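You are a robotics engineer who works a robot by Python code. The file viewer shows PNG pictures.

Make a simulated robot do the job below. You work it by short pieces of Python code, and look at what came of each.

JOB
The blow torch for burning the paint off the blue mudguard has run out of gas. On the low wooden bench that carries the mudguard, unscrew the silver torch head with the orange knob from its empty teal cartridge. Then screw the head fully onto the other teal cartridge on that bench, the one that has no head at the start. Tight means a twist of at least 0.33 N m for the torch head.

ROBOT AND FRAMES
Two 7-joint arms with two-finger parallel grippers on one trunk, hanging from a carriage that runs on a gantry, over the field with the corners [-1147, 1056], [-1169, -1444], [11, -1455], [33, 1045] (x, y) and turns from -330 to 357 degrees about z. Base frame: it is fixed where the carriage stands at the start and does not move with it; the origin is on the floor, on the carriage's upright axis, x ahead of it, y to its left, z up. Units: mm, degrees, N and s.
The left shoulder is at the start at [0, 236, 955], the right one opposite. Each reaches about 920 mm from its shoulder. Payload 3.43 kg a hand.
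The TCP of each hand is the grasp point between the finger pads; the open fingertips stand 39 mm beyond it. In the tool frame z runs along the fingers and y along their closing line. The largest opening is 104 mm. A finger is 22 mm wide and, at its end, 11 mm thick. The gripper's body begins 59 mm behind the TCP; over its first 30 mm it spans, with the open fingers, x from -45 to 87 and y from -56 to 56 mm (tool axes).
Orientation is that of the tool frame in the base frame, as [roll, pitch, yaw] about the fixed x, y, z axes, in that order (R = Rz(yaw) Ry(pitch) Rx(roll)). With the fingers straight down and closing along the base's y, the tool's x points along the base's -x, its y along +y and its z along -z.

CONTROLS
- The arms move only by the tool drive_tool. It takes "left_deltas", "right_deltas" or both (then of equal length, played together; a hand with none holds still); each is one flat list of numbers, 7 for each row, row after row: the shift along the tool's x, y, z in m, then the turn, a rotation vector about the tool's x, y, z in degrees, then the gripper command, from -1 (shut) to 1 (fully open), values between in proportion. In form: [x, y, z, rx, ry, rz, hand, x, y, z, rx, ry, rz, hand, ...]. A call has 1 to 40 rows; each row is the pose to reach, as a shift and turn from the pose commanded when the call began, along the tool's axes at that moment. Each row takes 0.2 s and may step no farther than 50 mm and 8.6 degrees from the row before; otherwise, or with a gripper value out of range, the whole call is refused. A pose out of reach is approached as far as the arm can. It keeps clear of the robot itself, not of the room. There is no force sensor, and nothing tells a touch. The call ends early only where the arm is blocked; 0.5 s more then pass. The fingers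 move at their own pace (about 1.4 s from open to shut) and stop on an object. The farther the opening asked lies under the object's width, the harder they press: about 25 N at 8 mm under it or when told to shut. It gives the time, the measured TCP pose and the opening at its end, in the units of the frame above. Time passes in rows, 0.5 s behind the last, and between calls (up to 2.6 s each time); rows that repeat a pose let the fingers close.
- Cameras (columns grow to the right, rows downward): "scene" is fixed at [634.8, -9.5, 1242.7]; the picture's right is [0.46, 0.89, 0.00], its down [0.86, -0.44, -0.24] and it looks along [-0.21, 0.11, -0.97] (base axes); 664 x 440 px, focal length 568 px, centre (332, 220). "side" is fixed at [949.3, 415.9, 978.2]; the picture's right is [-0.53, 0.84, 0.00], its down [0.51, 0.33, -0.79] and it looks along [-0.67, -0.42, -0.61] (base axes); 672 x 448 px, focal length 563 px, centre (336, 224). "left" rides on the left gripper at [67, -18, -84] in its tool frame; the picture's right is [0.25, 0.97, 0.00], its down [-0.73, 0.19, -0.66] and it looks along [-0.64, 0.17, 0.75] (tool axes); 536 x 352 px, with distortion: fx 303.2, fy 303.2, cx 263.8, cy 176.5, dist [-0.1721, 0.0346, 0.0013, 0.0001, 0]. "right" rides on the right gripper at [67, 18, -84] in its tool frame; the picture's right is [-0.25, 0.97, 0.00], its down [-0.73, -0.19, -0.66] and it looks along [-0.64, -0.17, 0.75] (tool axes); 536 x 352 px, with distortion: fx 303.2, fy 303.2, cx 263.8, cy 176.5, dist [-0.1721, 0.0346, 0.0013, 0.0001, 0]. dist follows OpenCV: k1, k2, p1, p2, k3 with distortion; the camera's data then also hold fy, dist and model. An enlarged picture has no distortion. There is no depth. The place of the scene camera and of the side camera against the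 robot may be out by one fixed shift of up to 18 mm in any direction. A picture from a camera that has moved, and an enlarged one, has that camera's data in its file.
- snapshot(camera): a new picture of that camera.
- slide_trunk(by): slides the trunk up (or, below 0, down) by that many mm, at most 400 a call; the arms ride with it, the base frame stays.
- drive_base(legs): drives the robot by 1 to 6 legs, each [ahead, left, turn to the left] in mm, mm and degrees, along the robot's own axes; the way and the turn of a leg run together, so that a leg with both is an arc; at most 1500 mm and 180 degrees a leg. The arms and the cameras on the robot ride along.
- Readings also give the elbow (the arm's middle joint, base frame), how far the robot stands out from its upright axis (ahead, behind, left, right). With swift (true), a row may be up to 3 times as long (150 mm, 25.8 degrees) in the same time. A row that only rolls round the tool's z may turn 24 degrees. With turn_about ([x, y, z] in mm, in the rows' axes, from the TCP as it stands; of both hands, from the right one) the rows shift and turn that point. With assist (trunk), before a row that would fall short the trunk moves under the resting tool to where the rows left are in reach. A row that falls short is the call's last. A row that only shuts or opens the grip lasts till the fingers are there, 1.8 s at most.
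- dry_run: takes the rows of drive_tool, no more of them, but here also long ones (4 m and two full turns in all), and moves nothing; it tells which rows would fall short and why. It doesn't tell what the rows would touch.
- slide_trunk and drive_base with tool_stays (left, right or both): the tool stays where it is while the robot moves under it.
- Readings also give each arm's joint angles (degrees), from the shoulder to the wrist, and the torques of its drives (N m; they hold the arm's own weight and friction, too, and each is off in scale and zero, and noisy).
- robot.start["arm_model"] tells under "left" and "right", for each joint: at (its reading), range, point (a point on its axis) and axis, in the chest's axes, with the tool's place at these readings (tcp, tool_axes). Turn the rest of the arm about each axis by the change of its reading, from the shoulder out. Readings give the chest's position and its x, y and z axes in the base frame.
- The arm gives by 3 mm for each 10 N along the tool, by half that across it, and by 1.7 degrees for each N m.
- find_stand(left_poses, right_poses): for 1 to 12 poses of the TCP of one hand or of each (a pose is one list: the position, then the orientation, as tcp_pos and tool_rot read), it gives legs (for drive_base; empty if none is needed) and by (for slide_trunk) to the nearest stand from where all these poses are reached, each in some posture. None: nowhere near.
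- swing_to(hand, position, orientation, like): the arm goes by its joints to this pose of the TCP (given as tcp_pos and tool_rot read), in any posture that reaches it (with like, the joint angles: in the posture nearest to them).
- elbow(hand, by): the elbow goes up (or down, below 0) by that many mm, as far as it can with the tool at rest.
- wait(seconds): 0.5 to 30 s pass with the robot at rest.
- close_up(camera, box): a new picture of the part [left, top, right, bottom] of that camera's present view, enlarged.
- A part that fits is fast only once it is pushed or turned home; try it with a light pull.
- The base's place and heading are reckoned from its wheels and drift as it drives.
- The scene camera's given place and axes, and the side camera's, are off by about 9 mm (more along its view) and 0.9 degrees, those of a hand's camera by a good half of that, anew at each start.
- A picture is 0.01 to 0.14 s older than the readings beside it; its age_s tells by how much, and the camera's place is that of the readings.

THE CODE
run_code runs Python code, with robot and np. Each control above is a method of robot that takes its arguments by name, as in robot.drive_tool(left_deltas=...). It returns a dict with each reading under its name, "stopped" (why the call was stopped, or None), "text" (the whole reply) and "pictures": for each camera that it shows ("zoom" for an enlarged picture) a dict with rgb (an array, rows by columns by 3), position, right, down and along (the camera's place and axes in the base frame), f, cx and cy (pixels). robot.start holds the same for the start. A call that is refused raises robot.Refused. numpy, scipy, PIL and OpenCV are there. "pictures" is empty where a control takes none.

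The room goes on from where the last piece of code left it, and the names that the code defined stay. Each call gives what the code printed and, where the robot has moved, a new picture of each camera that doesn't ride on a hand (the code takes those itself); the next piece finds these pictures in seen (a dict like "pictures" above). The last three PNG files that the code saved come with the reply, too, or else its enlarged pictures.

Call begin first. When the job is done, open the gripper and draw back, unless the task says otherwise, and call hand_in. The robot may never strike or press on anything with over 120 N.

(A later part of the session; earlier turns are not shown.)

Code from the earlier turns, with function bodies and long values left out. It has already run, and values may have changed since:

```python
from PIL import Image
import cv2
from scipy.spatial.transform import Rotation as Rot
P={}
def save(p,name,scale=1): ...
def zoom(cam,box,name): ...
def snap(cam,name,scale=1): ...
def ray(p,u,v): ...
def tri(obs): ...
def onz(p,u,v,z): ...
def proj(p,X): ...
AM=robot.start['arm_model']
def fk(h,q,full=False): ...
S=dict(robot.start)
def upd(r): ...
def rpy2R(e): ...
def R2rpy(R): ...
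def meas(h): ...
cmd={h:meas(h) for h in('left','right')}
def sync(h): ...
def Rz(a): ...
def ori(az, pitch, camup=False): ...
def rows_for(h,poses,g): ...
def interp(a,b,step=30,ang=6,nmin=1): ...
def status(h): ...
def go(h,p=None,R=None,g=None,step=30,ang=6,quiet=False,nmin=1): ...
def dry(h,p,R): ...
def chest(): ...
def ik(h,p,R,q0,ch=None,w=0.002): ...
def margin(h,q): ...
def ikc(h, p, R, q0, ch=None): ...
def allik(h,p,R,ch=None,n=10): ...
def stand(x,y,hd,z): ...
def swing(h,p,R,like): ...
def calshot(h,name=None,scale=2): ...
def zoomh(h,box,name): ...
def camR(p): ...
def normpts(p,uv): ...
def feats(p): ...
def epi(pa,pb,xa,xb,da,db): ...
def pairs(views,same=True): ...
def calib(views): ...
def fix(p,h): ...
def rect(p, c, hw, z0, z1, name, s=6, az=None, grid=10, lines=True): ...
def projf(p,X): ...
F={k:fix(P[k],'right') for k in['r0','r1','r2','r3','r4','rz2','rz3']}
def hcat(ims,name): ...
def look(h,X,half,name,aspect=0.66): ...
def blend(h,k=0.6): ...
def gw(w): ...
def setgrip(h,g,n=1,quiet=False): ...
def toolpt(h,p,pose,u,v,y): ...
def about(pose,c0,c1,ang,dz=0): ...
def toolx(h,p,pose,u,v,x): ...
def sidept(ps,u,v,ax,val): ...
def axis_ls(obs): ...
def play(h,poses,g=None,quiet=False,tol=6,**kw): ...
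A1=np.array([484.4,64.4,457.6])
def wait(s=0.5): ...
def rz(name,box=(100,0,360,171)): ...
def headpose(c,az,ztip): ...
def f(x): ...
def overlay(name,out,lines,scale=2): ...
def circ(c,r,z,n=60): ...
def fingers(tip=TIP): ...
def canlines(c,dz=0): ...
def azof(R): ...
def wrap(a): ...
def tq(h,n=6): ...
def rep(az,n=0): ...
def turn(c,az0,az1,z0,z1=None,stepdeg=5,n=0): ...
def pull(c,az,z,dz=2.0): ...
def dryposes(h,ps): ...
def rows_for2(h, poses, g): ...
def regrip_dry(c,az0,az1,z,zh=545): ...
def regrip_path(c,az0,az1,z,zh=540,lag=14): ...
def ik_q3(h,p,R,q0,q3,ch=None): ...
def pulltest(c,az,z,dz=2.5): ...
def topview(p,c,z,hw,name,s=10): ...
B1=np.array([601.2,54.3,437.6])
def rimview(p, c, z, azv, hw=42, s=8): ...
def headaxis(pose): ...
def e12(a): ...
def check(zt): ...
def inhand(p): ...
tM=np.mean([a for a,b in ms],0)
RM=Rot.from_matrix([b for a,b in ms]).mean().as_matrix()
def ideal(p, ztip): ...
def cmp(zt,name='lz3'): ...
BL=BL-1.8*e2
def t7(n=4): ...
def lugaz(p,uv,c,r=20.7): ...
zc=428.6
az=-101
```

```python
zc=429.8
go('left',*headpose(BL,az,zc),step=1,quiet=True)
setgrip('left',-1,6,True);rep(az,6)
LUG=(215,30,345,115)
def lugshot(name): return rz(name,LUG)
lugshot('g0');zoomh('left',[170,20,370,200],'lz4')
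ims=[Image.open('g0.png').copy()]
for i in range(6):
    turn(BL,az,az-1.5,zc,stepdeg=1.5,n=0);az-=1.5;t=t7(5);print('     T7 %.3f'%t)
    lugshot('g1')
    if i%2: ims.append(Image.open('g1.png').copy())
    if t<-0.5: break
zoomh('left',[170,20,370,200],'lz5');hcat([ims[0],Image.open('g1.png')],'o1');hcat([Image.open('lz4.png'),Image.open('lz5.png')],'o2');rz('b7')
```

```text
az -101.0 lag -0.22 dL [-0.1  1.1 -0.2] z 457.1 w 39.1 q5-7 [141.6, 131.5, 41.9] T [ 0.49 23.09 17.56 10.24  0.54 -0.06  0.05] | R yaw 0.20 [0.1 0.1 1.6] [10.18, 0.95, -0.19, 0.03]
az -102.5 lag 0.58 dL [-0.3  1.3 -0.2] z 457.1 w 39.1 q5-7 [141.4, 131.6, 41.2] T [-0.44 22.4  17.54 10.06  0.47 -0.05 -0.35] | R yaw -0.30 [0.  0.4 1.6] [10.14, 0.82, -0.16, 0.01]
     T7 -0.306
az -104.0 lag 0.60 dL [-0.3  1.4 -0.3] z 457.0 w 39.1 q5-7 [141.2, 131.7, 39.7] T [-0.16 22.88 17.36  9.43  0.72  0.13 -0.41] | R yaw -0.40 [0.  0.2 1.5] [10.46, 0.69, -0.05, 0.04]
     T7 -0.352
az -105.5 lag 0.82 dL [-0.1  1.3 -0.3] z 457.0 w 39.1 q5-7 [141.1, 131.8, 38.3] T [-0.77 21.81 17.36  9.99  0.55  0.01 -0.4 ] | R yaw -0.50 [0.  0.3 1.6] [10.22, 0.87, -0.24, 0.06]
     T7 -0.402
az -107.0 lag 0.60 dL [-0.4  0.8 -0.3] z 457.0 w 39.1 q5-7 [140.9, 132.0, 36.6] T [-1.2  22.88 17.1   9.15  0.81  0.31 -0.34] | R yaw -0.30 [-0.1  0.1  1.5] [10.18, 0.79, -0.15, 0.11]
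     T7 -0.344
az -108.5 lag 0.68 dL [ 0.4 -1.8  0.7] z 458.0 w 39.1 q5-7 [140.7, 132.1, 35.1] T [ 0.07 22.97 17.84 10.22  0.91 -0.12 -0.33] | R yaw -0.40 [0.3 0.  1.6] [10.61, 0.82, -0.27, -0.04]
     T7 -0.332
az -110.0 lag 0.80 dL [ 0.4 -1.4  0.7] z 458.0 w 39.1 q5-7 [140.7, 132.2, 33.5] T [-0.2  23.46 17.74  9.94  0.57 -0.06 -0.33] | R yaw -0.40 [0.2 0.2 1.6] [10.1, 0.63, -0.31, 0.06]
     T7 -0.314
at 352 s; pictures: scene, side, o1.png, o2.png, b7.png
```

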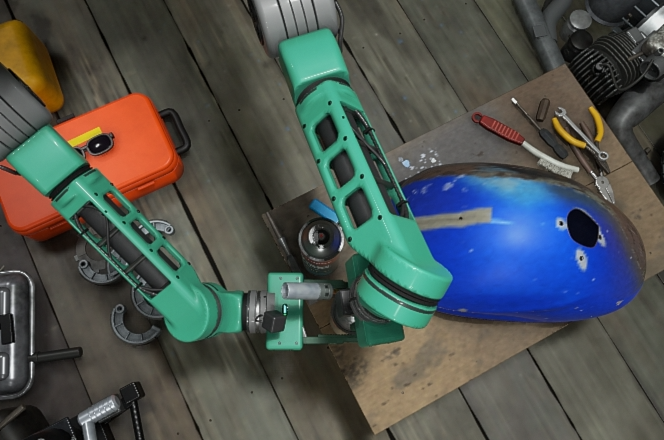

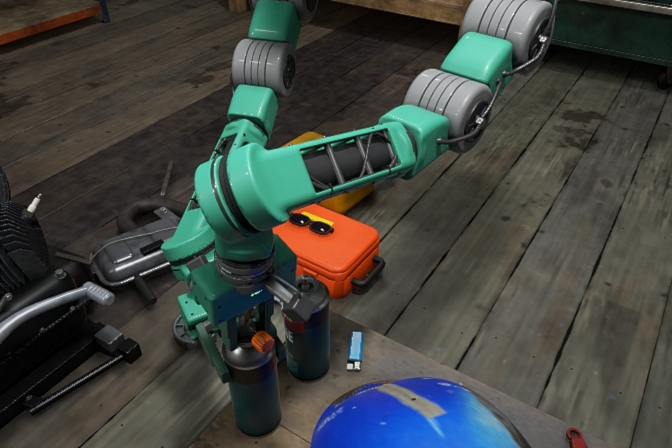

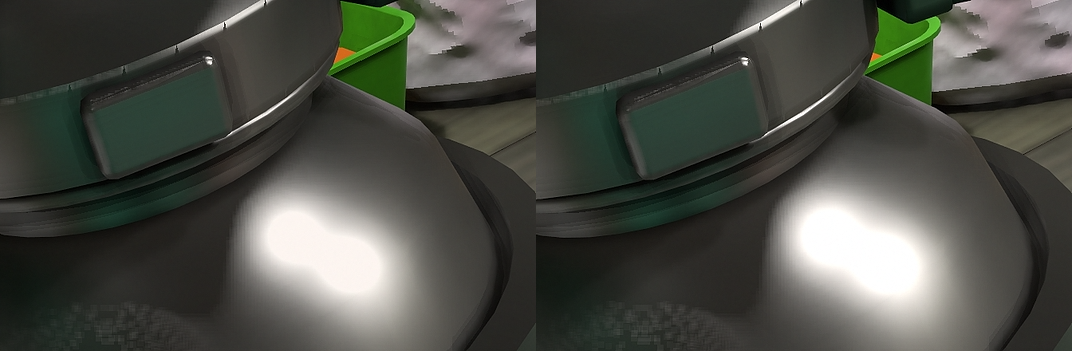

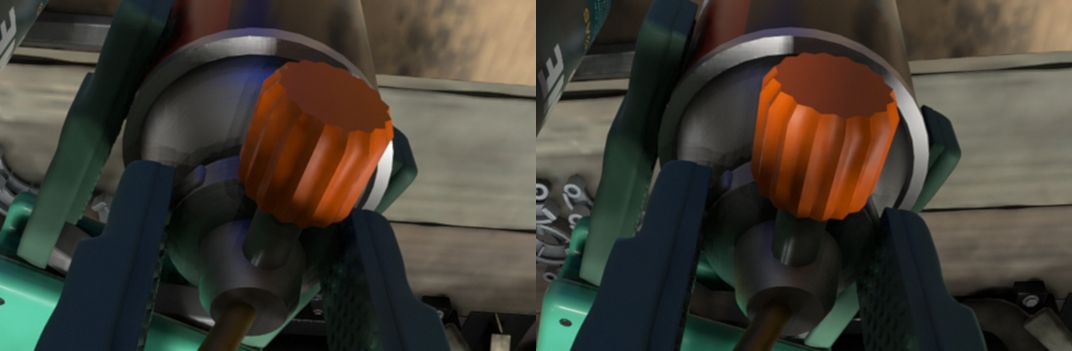

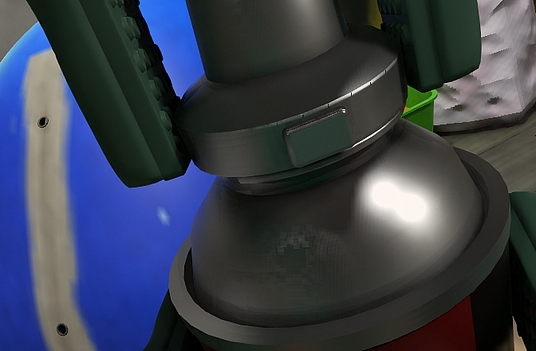

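```python
play('left',[headpose(BL,az+1.2,zc)],quiet=True);az+=1.2
setgrip('left',gw(52),2,True)
turn(BL,az,-90,zc-0.5,stepdeg=4);az=-90;zc-=.5;wait()
setgrip('left',-1,6,True);rep(az,6);z7=t7(6);print('zero',z7)
lugshot('g2');zoomh('left',[170,20,370,200],'lz4')
for i in range(6):
    turn(BL,az,az-1.2,zc,stepdeg=1.2,n=0);az-=1.2;t=t7(4);print('     T7 %.3f'%t)
    if t<-0.55: break
lugshot('g1');zoomh('left',[170,20,370,200],'lz5');hcat([Image.open(k+'.png') for k in('g0','g2','g1')],'o1');hcat([Image.open('lz4.png'),Image.open('lz5.png')],'o2');rz('b7')
```

```text
az -90.0 lag -0.10 dL [ 0.1 -0.6  0.8] z 457.6 w 52.1 q5-7 [141.9, 130.4, 53.9] T [ 0.17 22.9  17.36  9.66  0.61 -0.02 -0.03] | R yaw 0.20 [-0.4 -0.4  1.8] [10.15, 0.96, -0.3, 0.05]
az -90.0 lag -0.24 dL [-0.2 -0.7  1.3] z 458.1 w 39.3 q5-7 [142.2, 129.8, 54.1] T [ 0.36 23.06 17.56 10.11  0.51 -0.02  0.12] | R yaw 0.09 [-0.2 -0.4  2.1] [9.27, 0.53, -0.36, -0.27]
zero 0.12333333333333335
az -91.2 lag 0.25 dL [-0.1 -0.8  1.3] z 458.1 w 39.3 q5-7 [142.1, 129.9, 53.5] T [ 0.53 23.22 17.35  9.62  0.64 -0.03 -0.22] | R yaw -0.52 [-0.3 -0.2  2.1] [9.5, 0.18, -0.39, -0.21]
     T7 -0.190
az -92.4 lag 0.55 dL [ 0.9 -0.5  1.8] z 458.6 w 39.3 q5-7 [142.4, 130.0, 52.5] T [-0.17 21.17 16.33  9.61  0.25 -0.29 -0.27] | R yaw -0.51 [0.5 0.3 2. ] [8.63, 0.31, -0.56, -0.24]
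     T7 -0.220
az -93.6 lag 0.46 dL [ 0.7 -0.5  1.7] z 458.5 w 39.3 q5-7 [142.3, 130.1, 51.0] T [ 1.85 21.25 15.63  8.47 -0.09 -0.41 -0.3 ] | R yaw -0.11 [0.7 0.3 1.7] [9.12, 0.35, -0.07, -0.13]
     T7 -0.228
az -94.8 lag 0.43 dL [ 1.5 -0.9  1.6] z 458.4 w 39.3 q5-7 [142.1, 130.3, 49.7] T [ 1.15 21.91 16.49  8.82  0.03 -0.5  -0.21] | R yaw -0.31 [1.  0.  1.7] [8.86, 0.27, -0.44, -0.19]
     T7 -0.220
az -96.0 lag 0.26 dL [-0.3 -0.8  1.6] z 458.4 w 38.7 q5-7 [142.0, 130.4, 48.3] T [ 0.96 21.67 15.87  8.97 -0.09 -0.29 -0.21] | R yaw -0.01 [0.6 0.2 1.5] [9.18, 0.39, -0.19, -0.08]
     T7 -0.195
az -97.2 lag 0.78 dL [-0.3 -0.6  1.5] z 458.3 w 38.7 q5-7 [141.9, 130.5, 47.5] T [ 1.12 20.71 16.21  8.76 -0.13 -0.22 -0.23] | R yaw -0.11 [0.6 0.3 1.6] [9.46, 0.64, -0.05, -0.11]
     T7 -0.195
at 380 s; pictures: scene, side, o1.png, o2.png, b7.png
```

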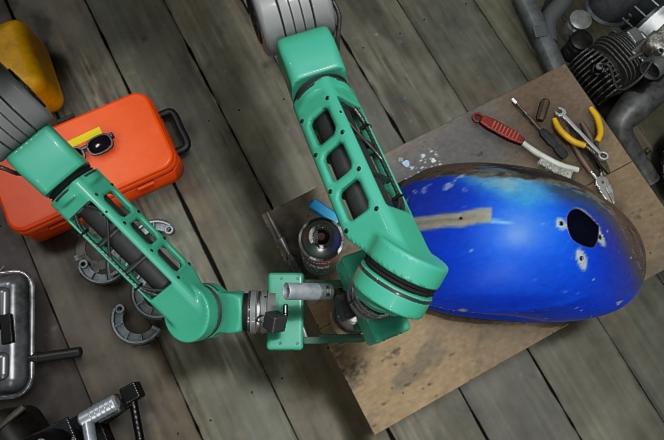

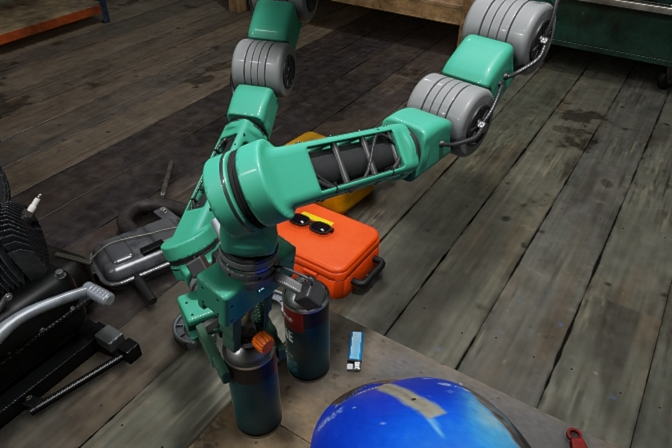

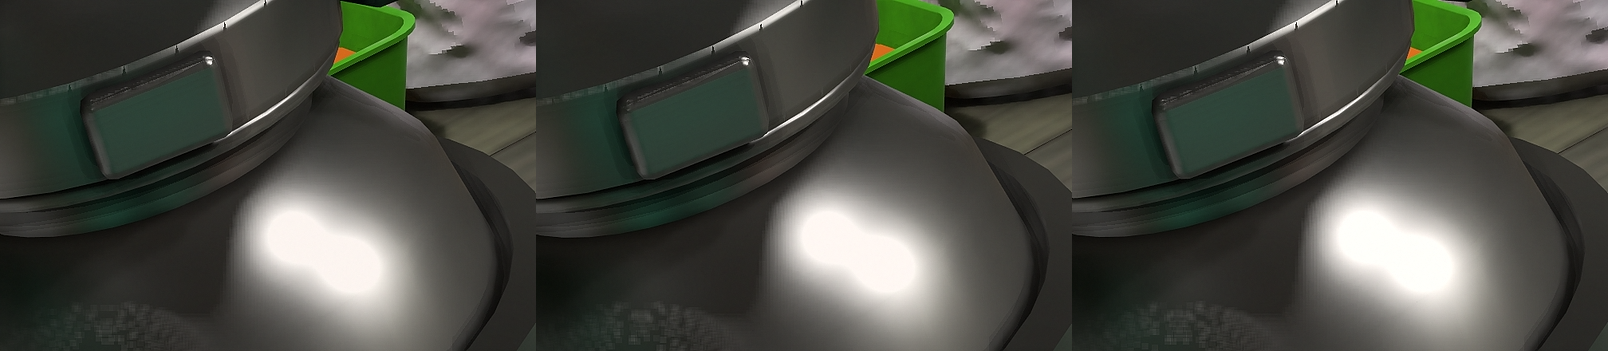

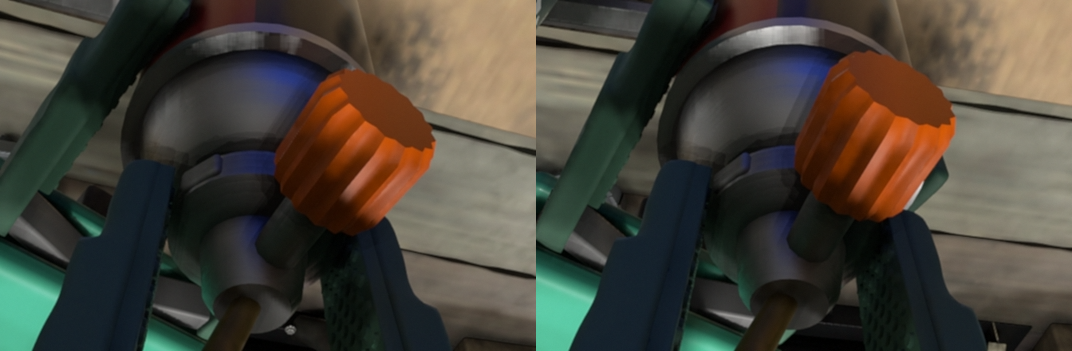

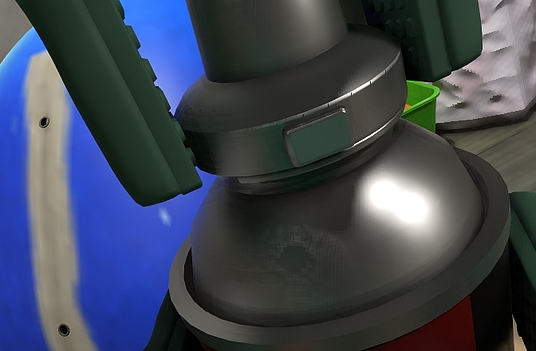

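```python
play('left',[headpose(BL,az+0.8,zc)],quiet=True);az+=.8
setgrip('left',gw(56),2,True)
turn(BL,az,-116,zc+1,stepdeg=4);az=-116
play('left',[headpose(BL,az,z) for z in(435,442,455,470,490,510,530,550,570,580)],quiet=True);wait();blend('left',.3)
HR=265-360.7
b0=np.r_[B1[:2],516.6]+Rz(HR)@[28.5,-27,0];b1=np.r_[B1[:2],549.5]+Rz(HR)@[85,-39,0];print(b0,b1)
bm=(b0+b1)/2;baz=np.degrees(np.arctan2(*(b1-b0)[1::-1]));print(bm,baz)
snap('left','l4',2);m4=meas('left')
go('left',np.r_[bm[:2],608],ori(baz,90),step=12,ang=3);wait();blend('left',.4)
snap('left','l5',2);m5=meas('left');zoom('side',[130,190,330,380],'s1')
```

```text
az -116.0 lag -0.10 dL [0.2 0.5 0.7] z 458.5 w 55.9 q5-7 [139.9, 133.0, 26.0] T [ 0.73 23.48 17.83 10.32  0.51  0.    0.  ] | R yaw 0.30 [-0.3  0.1  1.5] [10.43, 0.89, -0.04, 0.08]
[571.50288674  28.6225495  516.6       ] [553.95065404 -26.40625321 549.5       ]
[562.72677039   1.10814815 533.05      ] -107.69083497903918
left t 388.0 pos [562.8   2.2 610.5] rot [179.9, -0.2, 72.3] w 55.9 err [0.1 1.1 2.5] [ 0.16 -0.16 -0.01] 
   q [-18.8, 19.1, 58.9, 37.5, 113.7, 155.0, 24.9] tq [0.58, 22.26, 17.56, 9.39, 0.47, -0.02, -0.02] elbow [222.2, 117.5, 695.0]
at 388 s; pictures: scene, side, l4.png, l5.png, s1.png
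```

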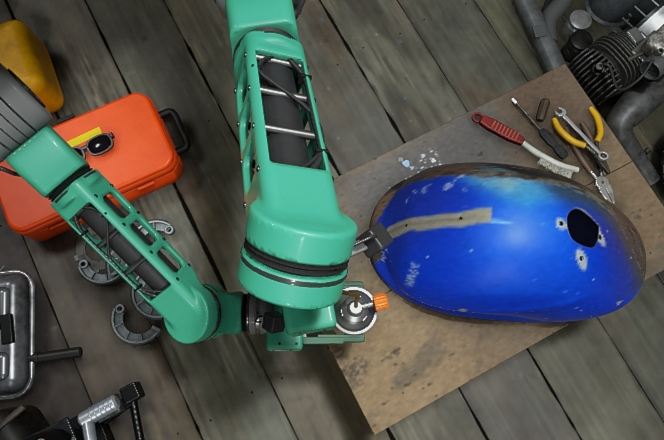

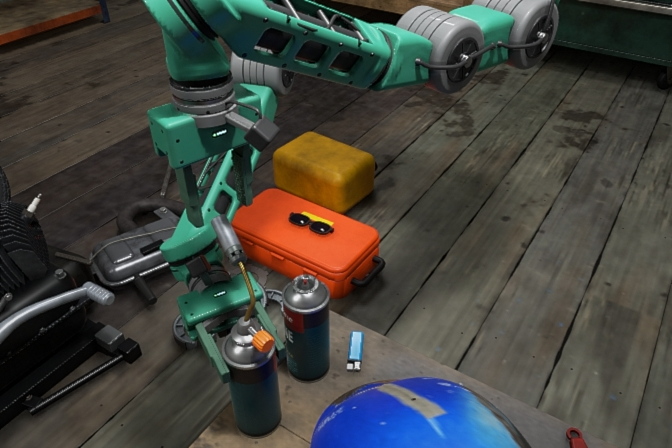

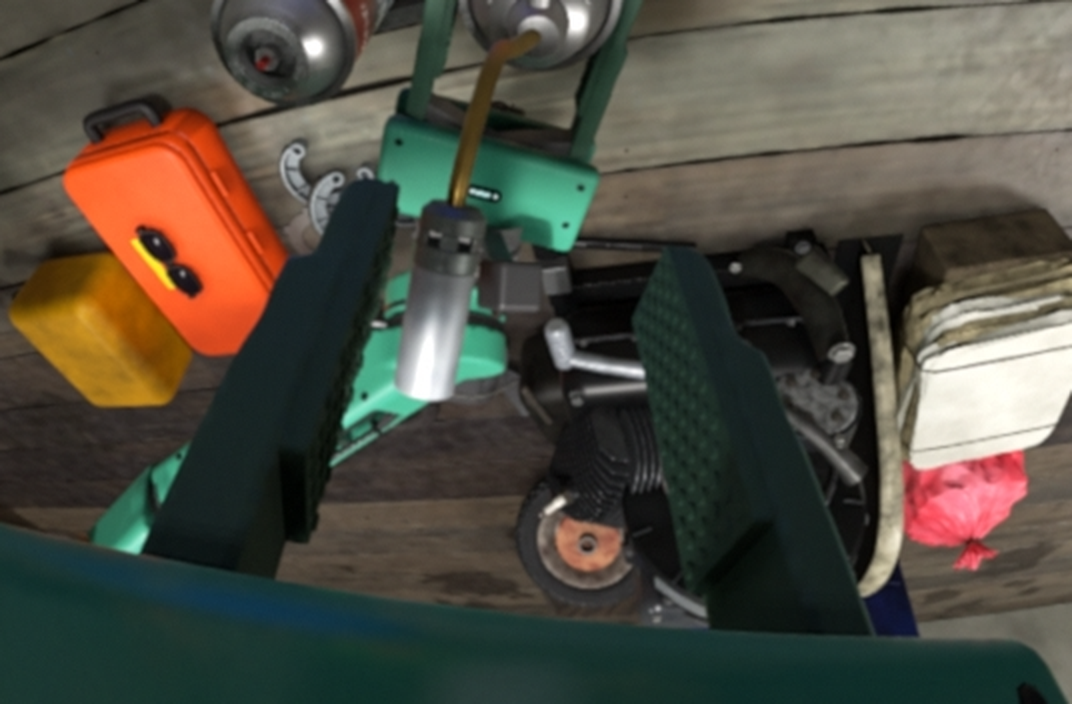

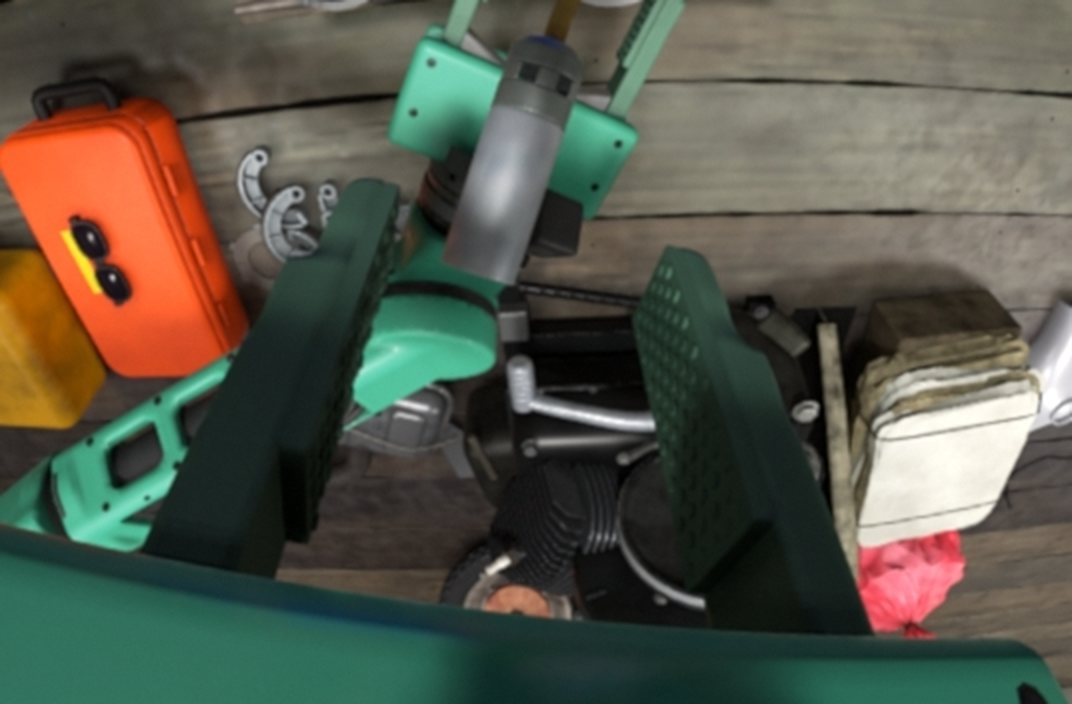

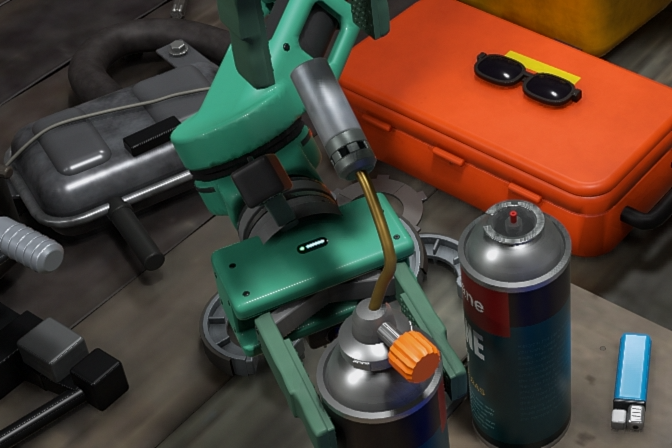

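```python
def withpose(p,pose):
    pp,R=pose;q=dict(p);q['position']=pp+R@tM;q['right'],q['down'],q['along']=(R@RM).T;return fix(q,'left')
q5=withpose(P['l5'],m5);q4=withpose(P['l4'],m4)
print('vent',tri([(q4,451/2,240/2),(q5,545/2,76/2)]),'end',tri([(q4,425/2,386/2),(q5,481/2,266/2)]))
v=onz(q5,545/2,76/2,522);e=onz(q5,481/2,266/2,549.5);print(v,e,np.degrees(np.arctan2(*(e-v)[1::-1])),m5[1].T@(v-m5[0]),m5[1].T@(e-m5[0]))
go('left',np.r_[bm[:2],565],ori(baz,90),step=10);wait();status('left')
zoomh('left',[150,20,390,260],'lz6');m6=meas('left')
im=rimview(withpose(P['lz6'],(np.array([0,0,m6[0][2]]),ori(0,90))),[0,0],533,0,hw=50,s=7);im.save('o1.png');zoom('side',[150,190,330,350],'s1')
```

```text
vent (array([570. ,  26.1, 529.3]), [1.0, 1.0]) end (array([549.4, -18.6, 551.9]), [0.8, 0.8])
[569.3  24.7 522. ] [548.5 -19.5 549.5] -115.20112364547502 [23.72851683 -0.67995229 88.24049611] [-24.66599436  -6.92435757  60.64504922]
left t 390.0 pos [561.4  -0.2 565.2] rot [179.9, -0.1, 72.2] w 55.9 err [-1.3 -1.3  0.2] [ 0.06 -0.13 -0.11] 
   q [-18.9, 16.8, 53.0, 42.4, 120.7, 146.7, 31.9] tq [0.37, 21.43, 18.18, 10.0, 0.35, -0.14, -0.02] elbow [218.0, 118.9, 671.4]
left t 390.5 pos [561.3  -0.2 565.2] rot [179.9, -0.1, 72.2] w 55.9 err [-1.4 -1.3  0.2] [ 0.06 -0.13 -0.11] 
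   q [-18.9, 16.8, 53.0, 42.4, 120.7, 146.7, 31.9] tq [0.11, 21.54, 18.04, 9.72, 0.37, -0.1, 0.02] elbow [218.0, 118.9, 671.4]
at 390 s; pictures: scene, side, lz6.png, o1.png, s1.png
```

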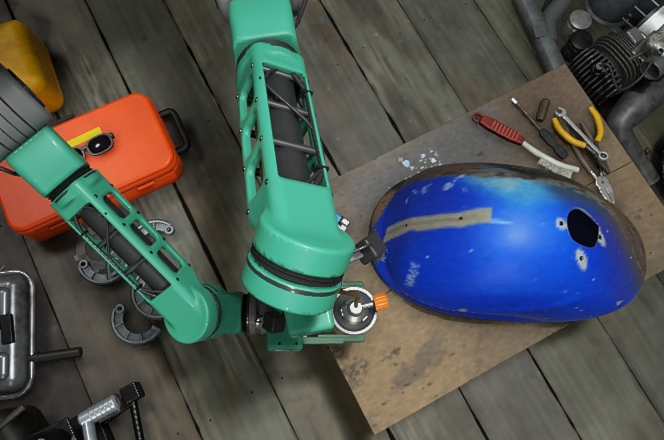

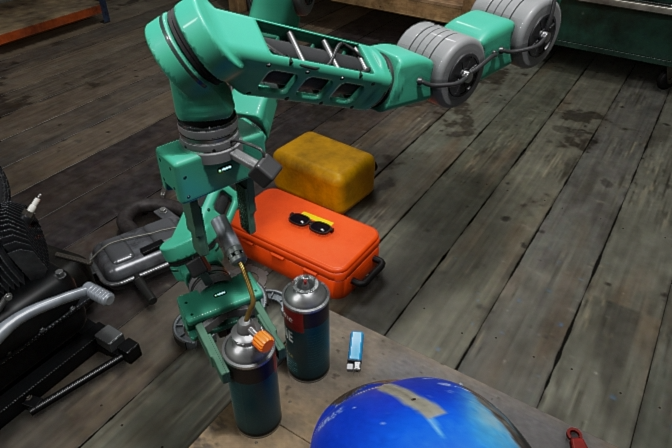

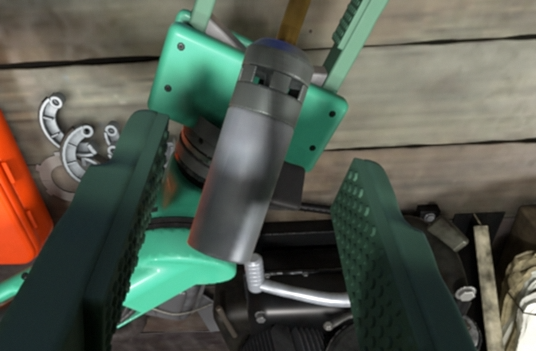

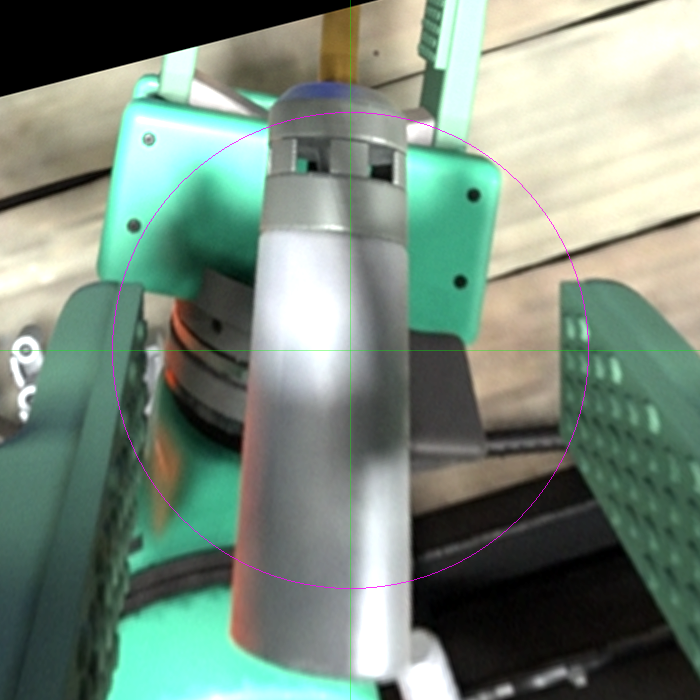

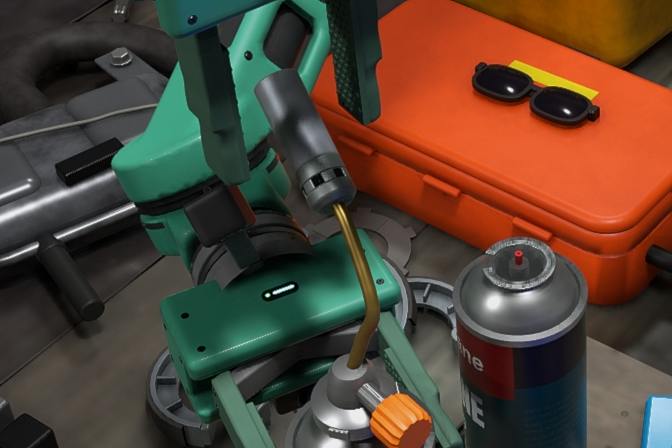

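```python
e1,e2=e12(baz);pc=cmd['left'][0]-3.3*e2;baz2=baz-6.4
go('left',pc,ori(baz2,90),step=2,ang=2,quiet=True);go('left',np.r_[pc[:2],548],step=6,quiet=True)
setgrip('left',gw(32),2,True);wait();status('left')
zoomh('left',[150,20,390,260],'lz6');m6=meas('left')
im=rimview(withpose(P['lz6'],(np.array([0,0,m6[0][2]]),ori(0,90))),[0,0],533,0,hw=50,s=7);im.save('o1.png');zoom('side',[150,190,330,350],'s1')
TL0=tq('left',10);TR0=tq('right',10);print(TL0.round(2),TR0.round(2));status('right');lugshot('g0')
```

```text
left t 394.2 pos [560.6   3.1 547.5] rot [-180.0, 0.3, 66.0] w 32.1 err [ 1.   1.  -0.5] [-0.27  0.12  0.09] 
   q [-18.6, 15.6, 51.8, 43.3, 123.5, 143.7, 27.8] tq [0.22, 21.6, 17.97, 9.79, 0.41, -0.17, 0.02] elbow [211.0, 118.6, 664.4]
[ 0.17 21.24 18.08  9.76  0.37 -0.11  0.02] [ 0.74 27.52 14.12 10.19  0.87 -0.14  0.07]
right t 404.4 pos [594.   40.9 389.3] rot [-179.6, -87.2, 61.9] w 67.4 err [-0.2 -0.2  1.5] [ 0.19 -0.08  0.3 ] 
   q [-16.1, 14.9, 18.4, 34.3, 122.0, -57.0, 77.6] tq [0.71, 27.52, 14.06, 10.24, 0.83, -0.16, 0.08] elbow [170.7, -240.0, 575.8]
at 404 s; pictures: scene, side, o1.png, s1.png, g0.png
```

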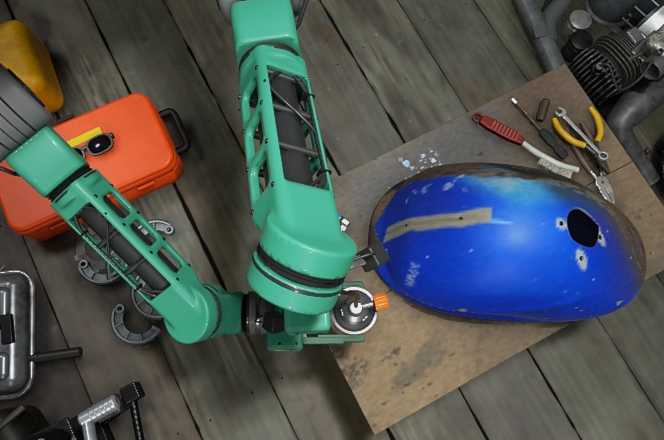

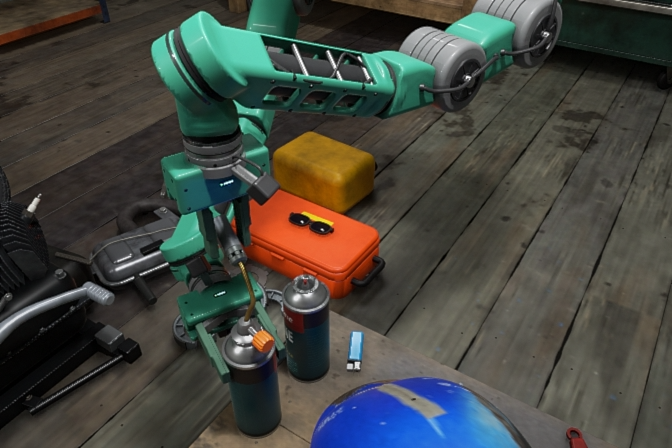

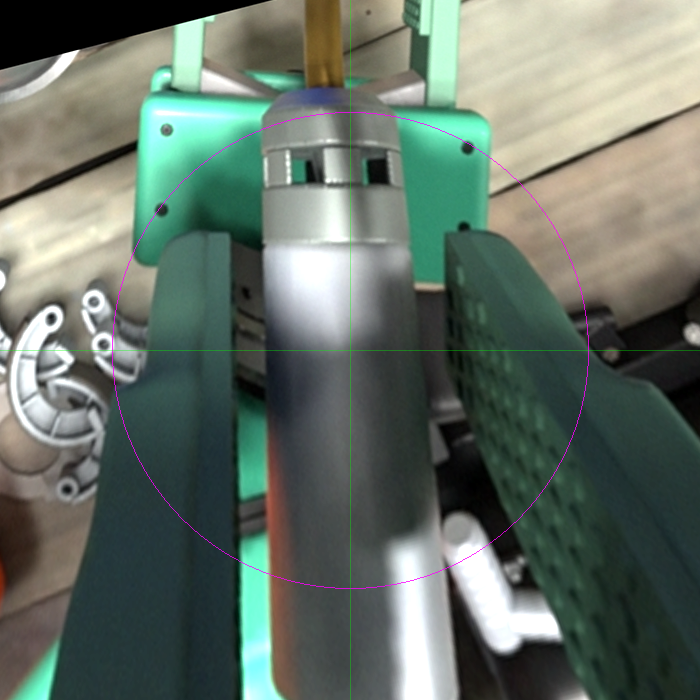

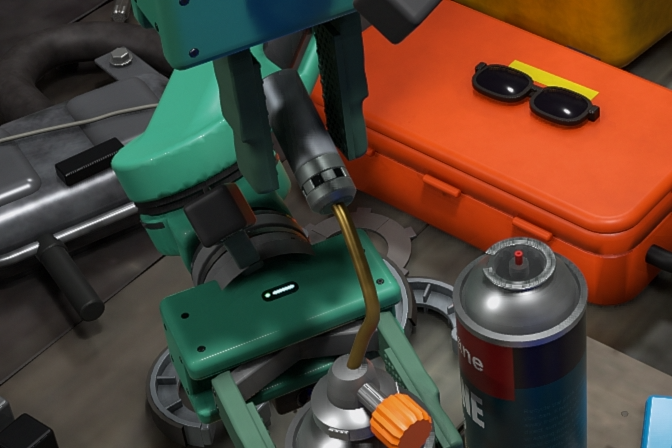

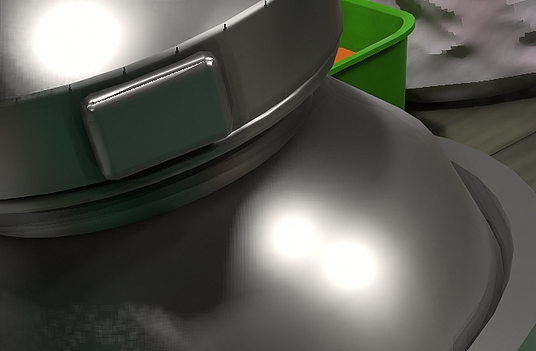

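```python
def jac(h,pt):
    q=S[h+'_joint angles'];m=AM[h];c,C=chest();R=np.eye(3);t=np.zeros(3);J=[]
    for i in range(7):
        p=np.array(m['point'][i]);ax=np.array(m['axis'][i]);ax=ax/np.linalg.norm(ax)
        pw=c+C@(R@p+t);aw=C@R@ax;J.append(np.r_[np.cross(aw,pt-pw)/1000,aw])
        Ri=Rot.from_rotvec(ax*np.radians(q[i]-m['at'][i])).as_matrix();t=R@(p-Ri@p)+t;R=R@Ri
    return np.array(J)
SIG=np.array([.3,.5,.35,.25,.1,.1,.04])
def wrench(h,dT,pt):
    J=jac(h,pt)/SIG[:,None];return np.linalg.lstsq(J,dT/SIG,rcond=None)[0]
def both(n):
    L=[];Rr=[]
    for i in range(n): wait();L.append(S['left_joint torques']);Rr.append(S['right_joint torques'])
    return np.mean(L,0),np.mean(Rr,0)
gray=lambda k:cv2.cvtColor(P[k]['rgb'],cv2.COLOR_RGB2GRAY).astype(np.float32)
def lugang(k):
    # bright corner of the lug
    g=gray(k);g0=gray('g0');t=g0[48:150,150:240]
    r=cv2.matchTemplate(g,t,cv2.TM_CCOEFF_NORMED);_,mx,_,(x,y)=cv2.minMaxLoc(r)
    return lugaz(F['g0'],(x+60,y+13),B1)[0],round(mx,2),(x,y)
def lev(a,n=5):
    TL,TR=both(n);pt=np.r_[B1[:2],435];wl=wrench('left',TL-TL0,pt);wr=wrench('right',TR-TR0,pt);lugshot('g1')
    er=Rot.from_matrix(meas('right')[1]@cmd['right'][1].T).as_rotvec(degrees=True)
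    print('a %.1f'%a,'T7 %.2f'%(TL-TL0)[6],'w',S['left_grip_width'],'L',wl.round(2),'R',wr.round(2),'Rrot',er.round(2),'lag %.2f'%wrap(azof(meas('left')[1])-azof(cmd['left'][1])),'lug',lugang('g1'))
    return wl[5],wr[5],(TL-TL0)[6]
setgrip('left',-1,5,True);gBur=(cmd['left'][0].copy(),cmd['left'][1].copy());a=0;lev(0)
for i in range(4):
    a-=0.7;play('left',[about(gBur,BL,BL,a)],quiet=True);m=lev(a)
    if min(m[0],-m[1],m[2])<-0.55: break
hcat([Image.open('g0.png'),Image.open('g1.png')],'o1');rz('b7')
```

```text
a 0.0 T7 0.04 w 21.4 L [ 1.37 -0.85  1.07  0.04  0.23  0.14] R [-3.78  1.05  0.76 -0.16  0.1  -0.58] Rrot [0.13 0.22 0.29] lag -0.11 lug (np.float64(273.7), 0.99, (150, 48))
a -0.7 T7 -0.06 w 21.4 L [-1.38 -0.6   4.84 -0.38 -0.35 -0.1 ] R [-3.57  0.38 -0.33 -0.22  0.08 -0.65] Rrot [ 0.14  0.24 -0.11] lag 0.09 lug (np.float64(273.5), 0.96, (149, 48))
a -1.4 T7 -0.21 w 21.4 L [-1.54  0.25  5.6  -0.28  0.04 -0.3 ] R [-1.81 -1.8  -0.96 -0.29  0.19 -0.15] Rrot [-0.07  0.08 -0.2 ] lag 0.19 lug (np.float64(273.5), 0.95, (149, 48))
a -2.1 T7 -0.29 w 21.4 L [-1.88  0.3   2.93 -0.23 -0.12 -0.4 ] R [-0.48 -1.7  -1.25 -0.27  0.18 -0.04] Rrot [ 0.03 -0.17 -0.4 ] lag 0.39 lug (np.float64(273.8), 0.95, (150, 47))
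a -2.8 T7 -0.41 w 21.4 L [-1.84  0.29  3.29 -0.12  0.01 -0.51] R [-0.26 -1.81 -1.05 -0.4   0.27  0.13] Rrot [ 0.02 -0.18 -0.7 ] lag 0.69 lug (np.float64(273.8), 0.96, (150, 47))
at 422 s; pictures: scene, side, g1.png, o1.png, b7.png
```

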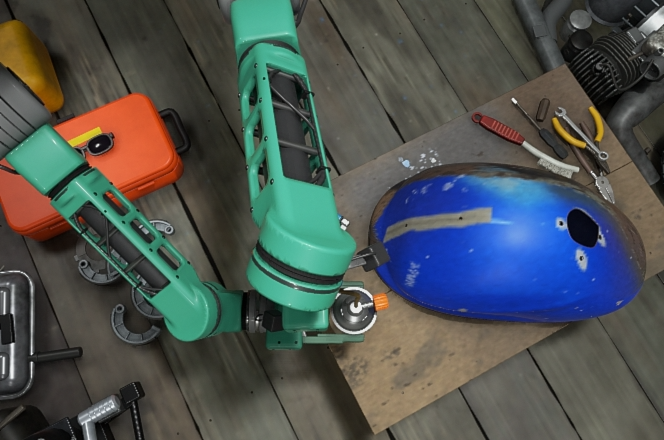

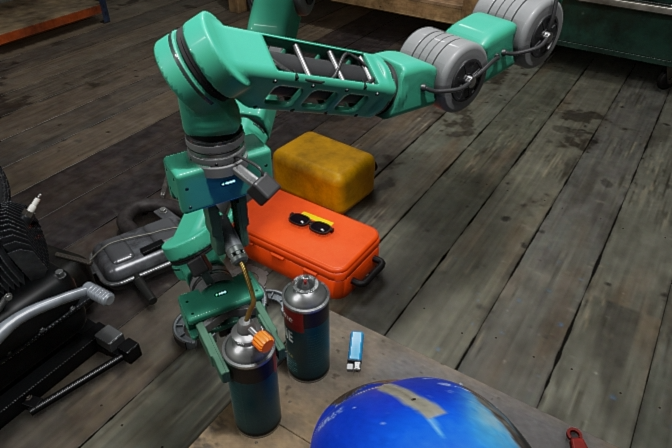

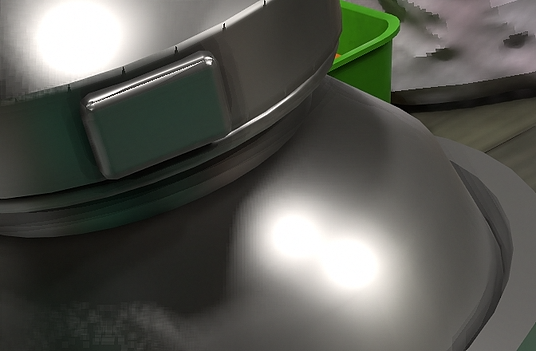

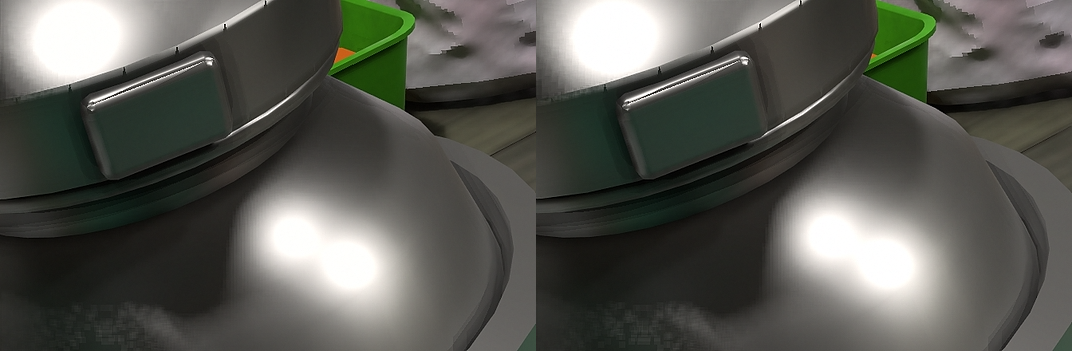

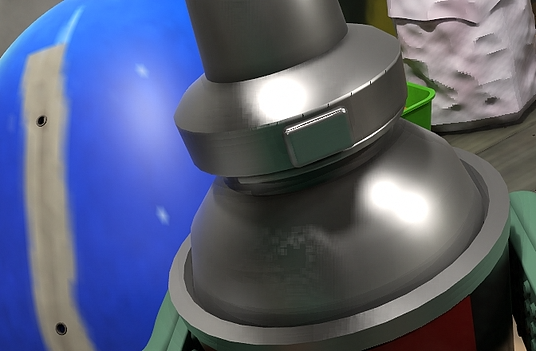

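```python
for i in range(2):
    a-=0.6;play('left',[about(gBur,BL,BL,a)],quiet=True);m=lev(a,6)
    if m[0]<-0.62: break
hcat([Image.open('g0.png'),Image.open('g1.png')],'o1');snap('right','r12',2)
```

```text
a -3.4 T7 -0.45 w 21.4 L [-2.06  1.08  3.03 -0.26 -0.04 -0.6 ] R [ 0.08 -2.94 -1.22 -0.36  0.27  0.23] Rrot [-0.04 -0.32 -0.79] lag 0.89 lug (np.float64(273.6), 0.96, (149, 47))
a -4.0 T7 -0.57 w 22.0 L [-2.62  1.2   3.5  -0.19 -0.19 -0.75] R [ 1.16 -3.09 -1.84 -0.33  0.26  0.55] Rrot [-0.05 -0.34 -0.79] lag 0.99 lug (np.float64(273.6), 0.97, (149, 47))
at 429 s; pictures: scene, side, g1.png, o1.png, r12.png
```

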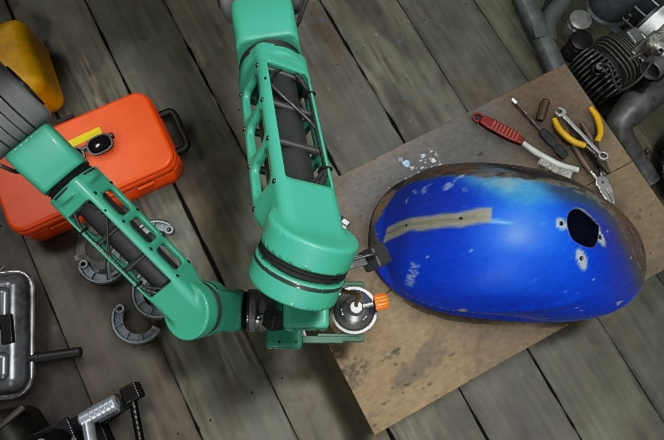

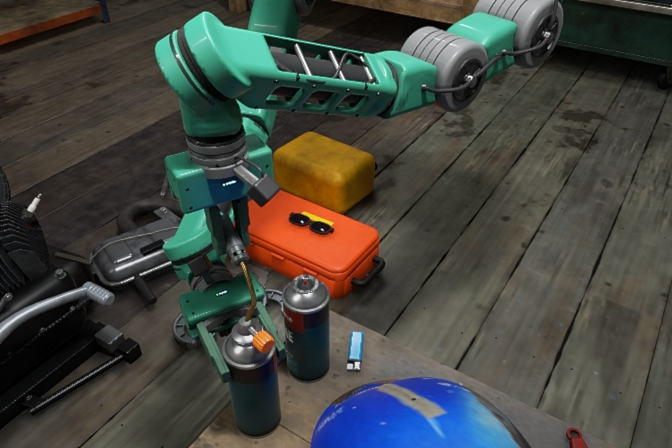

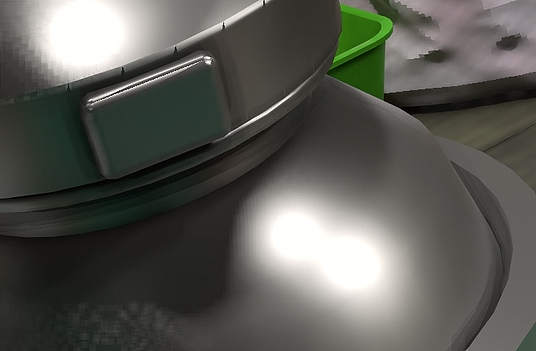

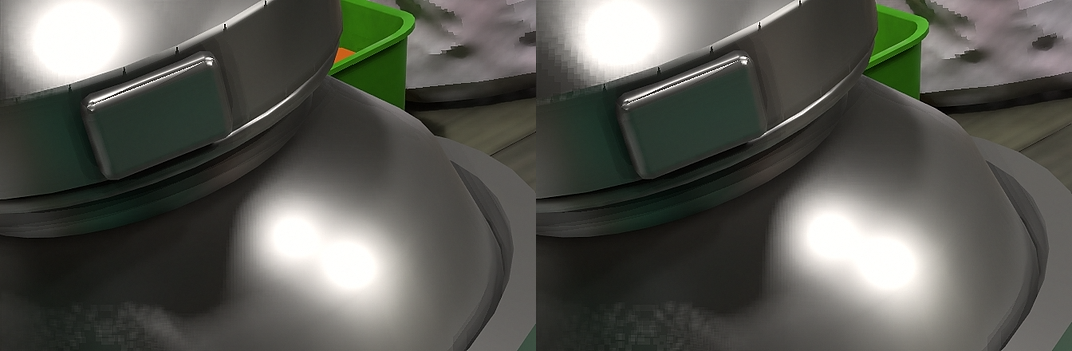

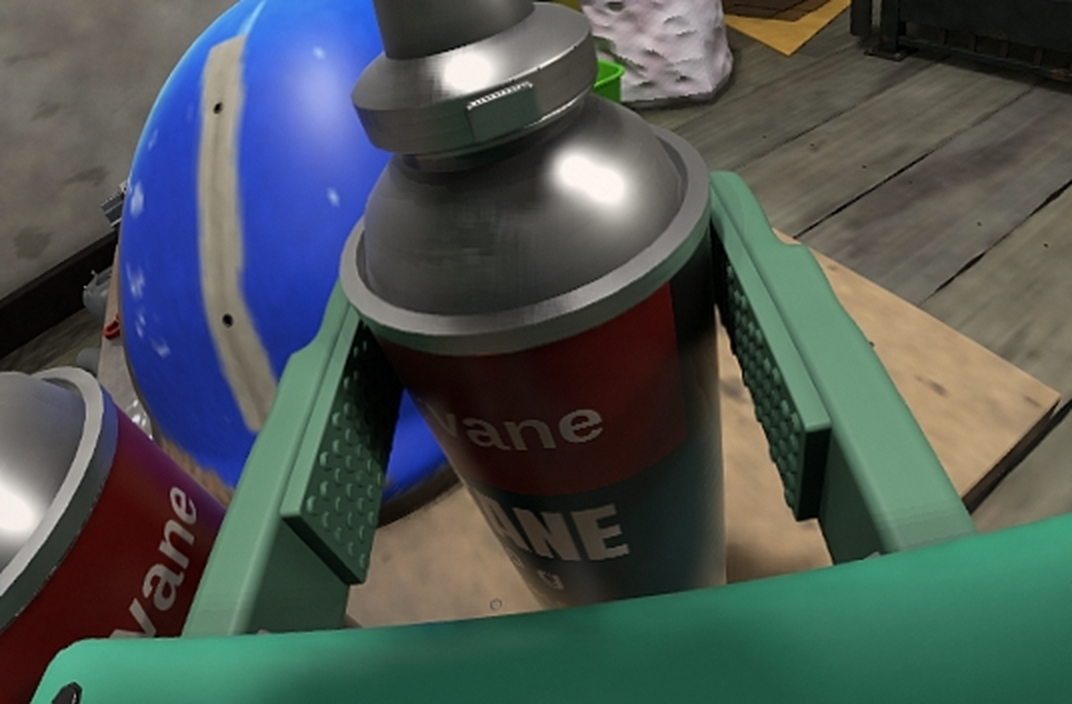

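```python
play('left',[about(gBur,BL,BL,x) for x in(-3,-2,-1,-.7)],quiet=True);lev(-.7,3)
play('left',[about(gBur,BL,BL,-.7,dz) for dz in(.7,1.5)],quiet=True);lev(-.7,3);rz('pl')
play('left',[about(gBur,BL,BL,-.7,0)],quiet=True)
setgrip('left',gw(50),2,True)
p,R=cmd['left'];go('left',p+[0,0,62],R,step=12,quiet=True)
go('left',[540,130,612],R,step=20,quiet=True);go('left',[520,300,605],ori(-70,88),step=25,g=1);wait();blend('left',.5)
lugshot('g1');print(lugang('g1'));rz('b7');hcat([Image.open('pl.png'),Image.open('b7.png')],'o1')
print(S['chest position'],S['trunk travel left (down, up)']);status('right')
gB2=(cmd['right'][0].copy(),cmd['right'][1].copy())
for c,ang in[([703,95],-14),([701,93],-17),([697,90],-18)]:
    dryposes('right',[about(gB2,B1,B1[:2]+(np.array(c)-B1[:2])*t,ang*t,7) for t in(.33,.66,1)]+[about(gB2,B1,c,ang,0)])
```

```text
a -0.7 T7 0.13 w 21.7 L [ 0.47 -1.23  2.51 -0.14  0.02  0.2 ] R [-3.65  1.36  1.45 -0.26  0.32 -0.76] Rrot [ 0.19 -0.08  0.6 ] lag -0.21 lug (np.float64(273.6), 0.96, (149, 47))
a -0.7 T7 0.08 w 21.7 L [-0.5  -2.24  6.8  -0.32 -0.05  0.15] R [-5.53  1.78  0.39 -0.59  0.47 -1.27] Rrot [0.18 0.12 0.49] lag -0.11 lug (np.float64(273.6), 0.97, (149, 47))
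left t 442.6 pos [520.1 300.4 603.9] rot [-179.7, 2.0, 110.0] w 103.8 err [ 0.1  0.4 -1.1] [-0.1   0.28 -0.01] 
   q [13.5, 0.5, 72.1, 45.8, 106.9, 165.0, 22.2] tq [-0.15, 17.9, 18.0, 9.44, 0.32, -0.19, -0.05] elbow [178.0, 223.9, 671.5]
(np.float64(273.8), 0.96, (150, 47))
[18.5, -50.1, 848.1] [-21.0, 619.0]
right t 443.1 pos [593.3  41.3 389.1] rot [-178.2, -87.2, 60.5] w 67.4 err [-0.9  0.2  1.3] [ 0.22 -0.02  0.3 ] 
   q [-16.1, 14.8, 18.5, 34.4, 121.9, -56.9, 77.8] tq [0.84, 24.72, 12.95, 9.18, 0.48, 0.06, 0.06] elbow [173.0, -240.4, 575.2]
right hand would fall short: row 3, 4 (row 3: the arm is stretched; short by 26.0 mm and 3.0 degrees; no clear posture reaches the last pose from here; with assist the robot looks for a place from which the rows are in reach)
right hand would fall short: row 3, 4 (row 3: the arm is stretched; short by 17.0 mm and 3.0 degrees; no clear posture reaches the last pose from here; with assist the robot looks for a place from which the rows are in reach)
right hand would fall short: row 3, 4 (row 3: the arm is stretched; short by 10.0 mm and 1.0 degrees; no clear posture reaches the last pose from here; with assist the robot looks for a place from which the rows are in reach)
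at 443 s; pictures: scene, side, g1.png, b7.png, o1.png
```

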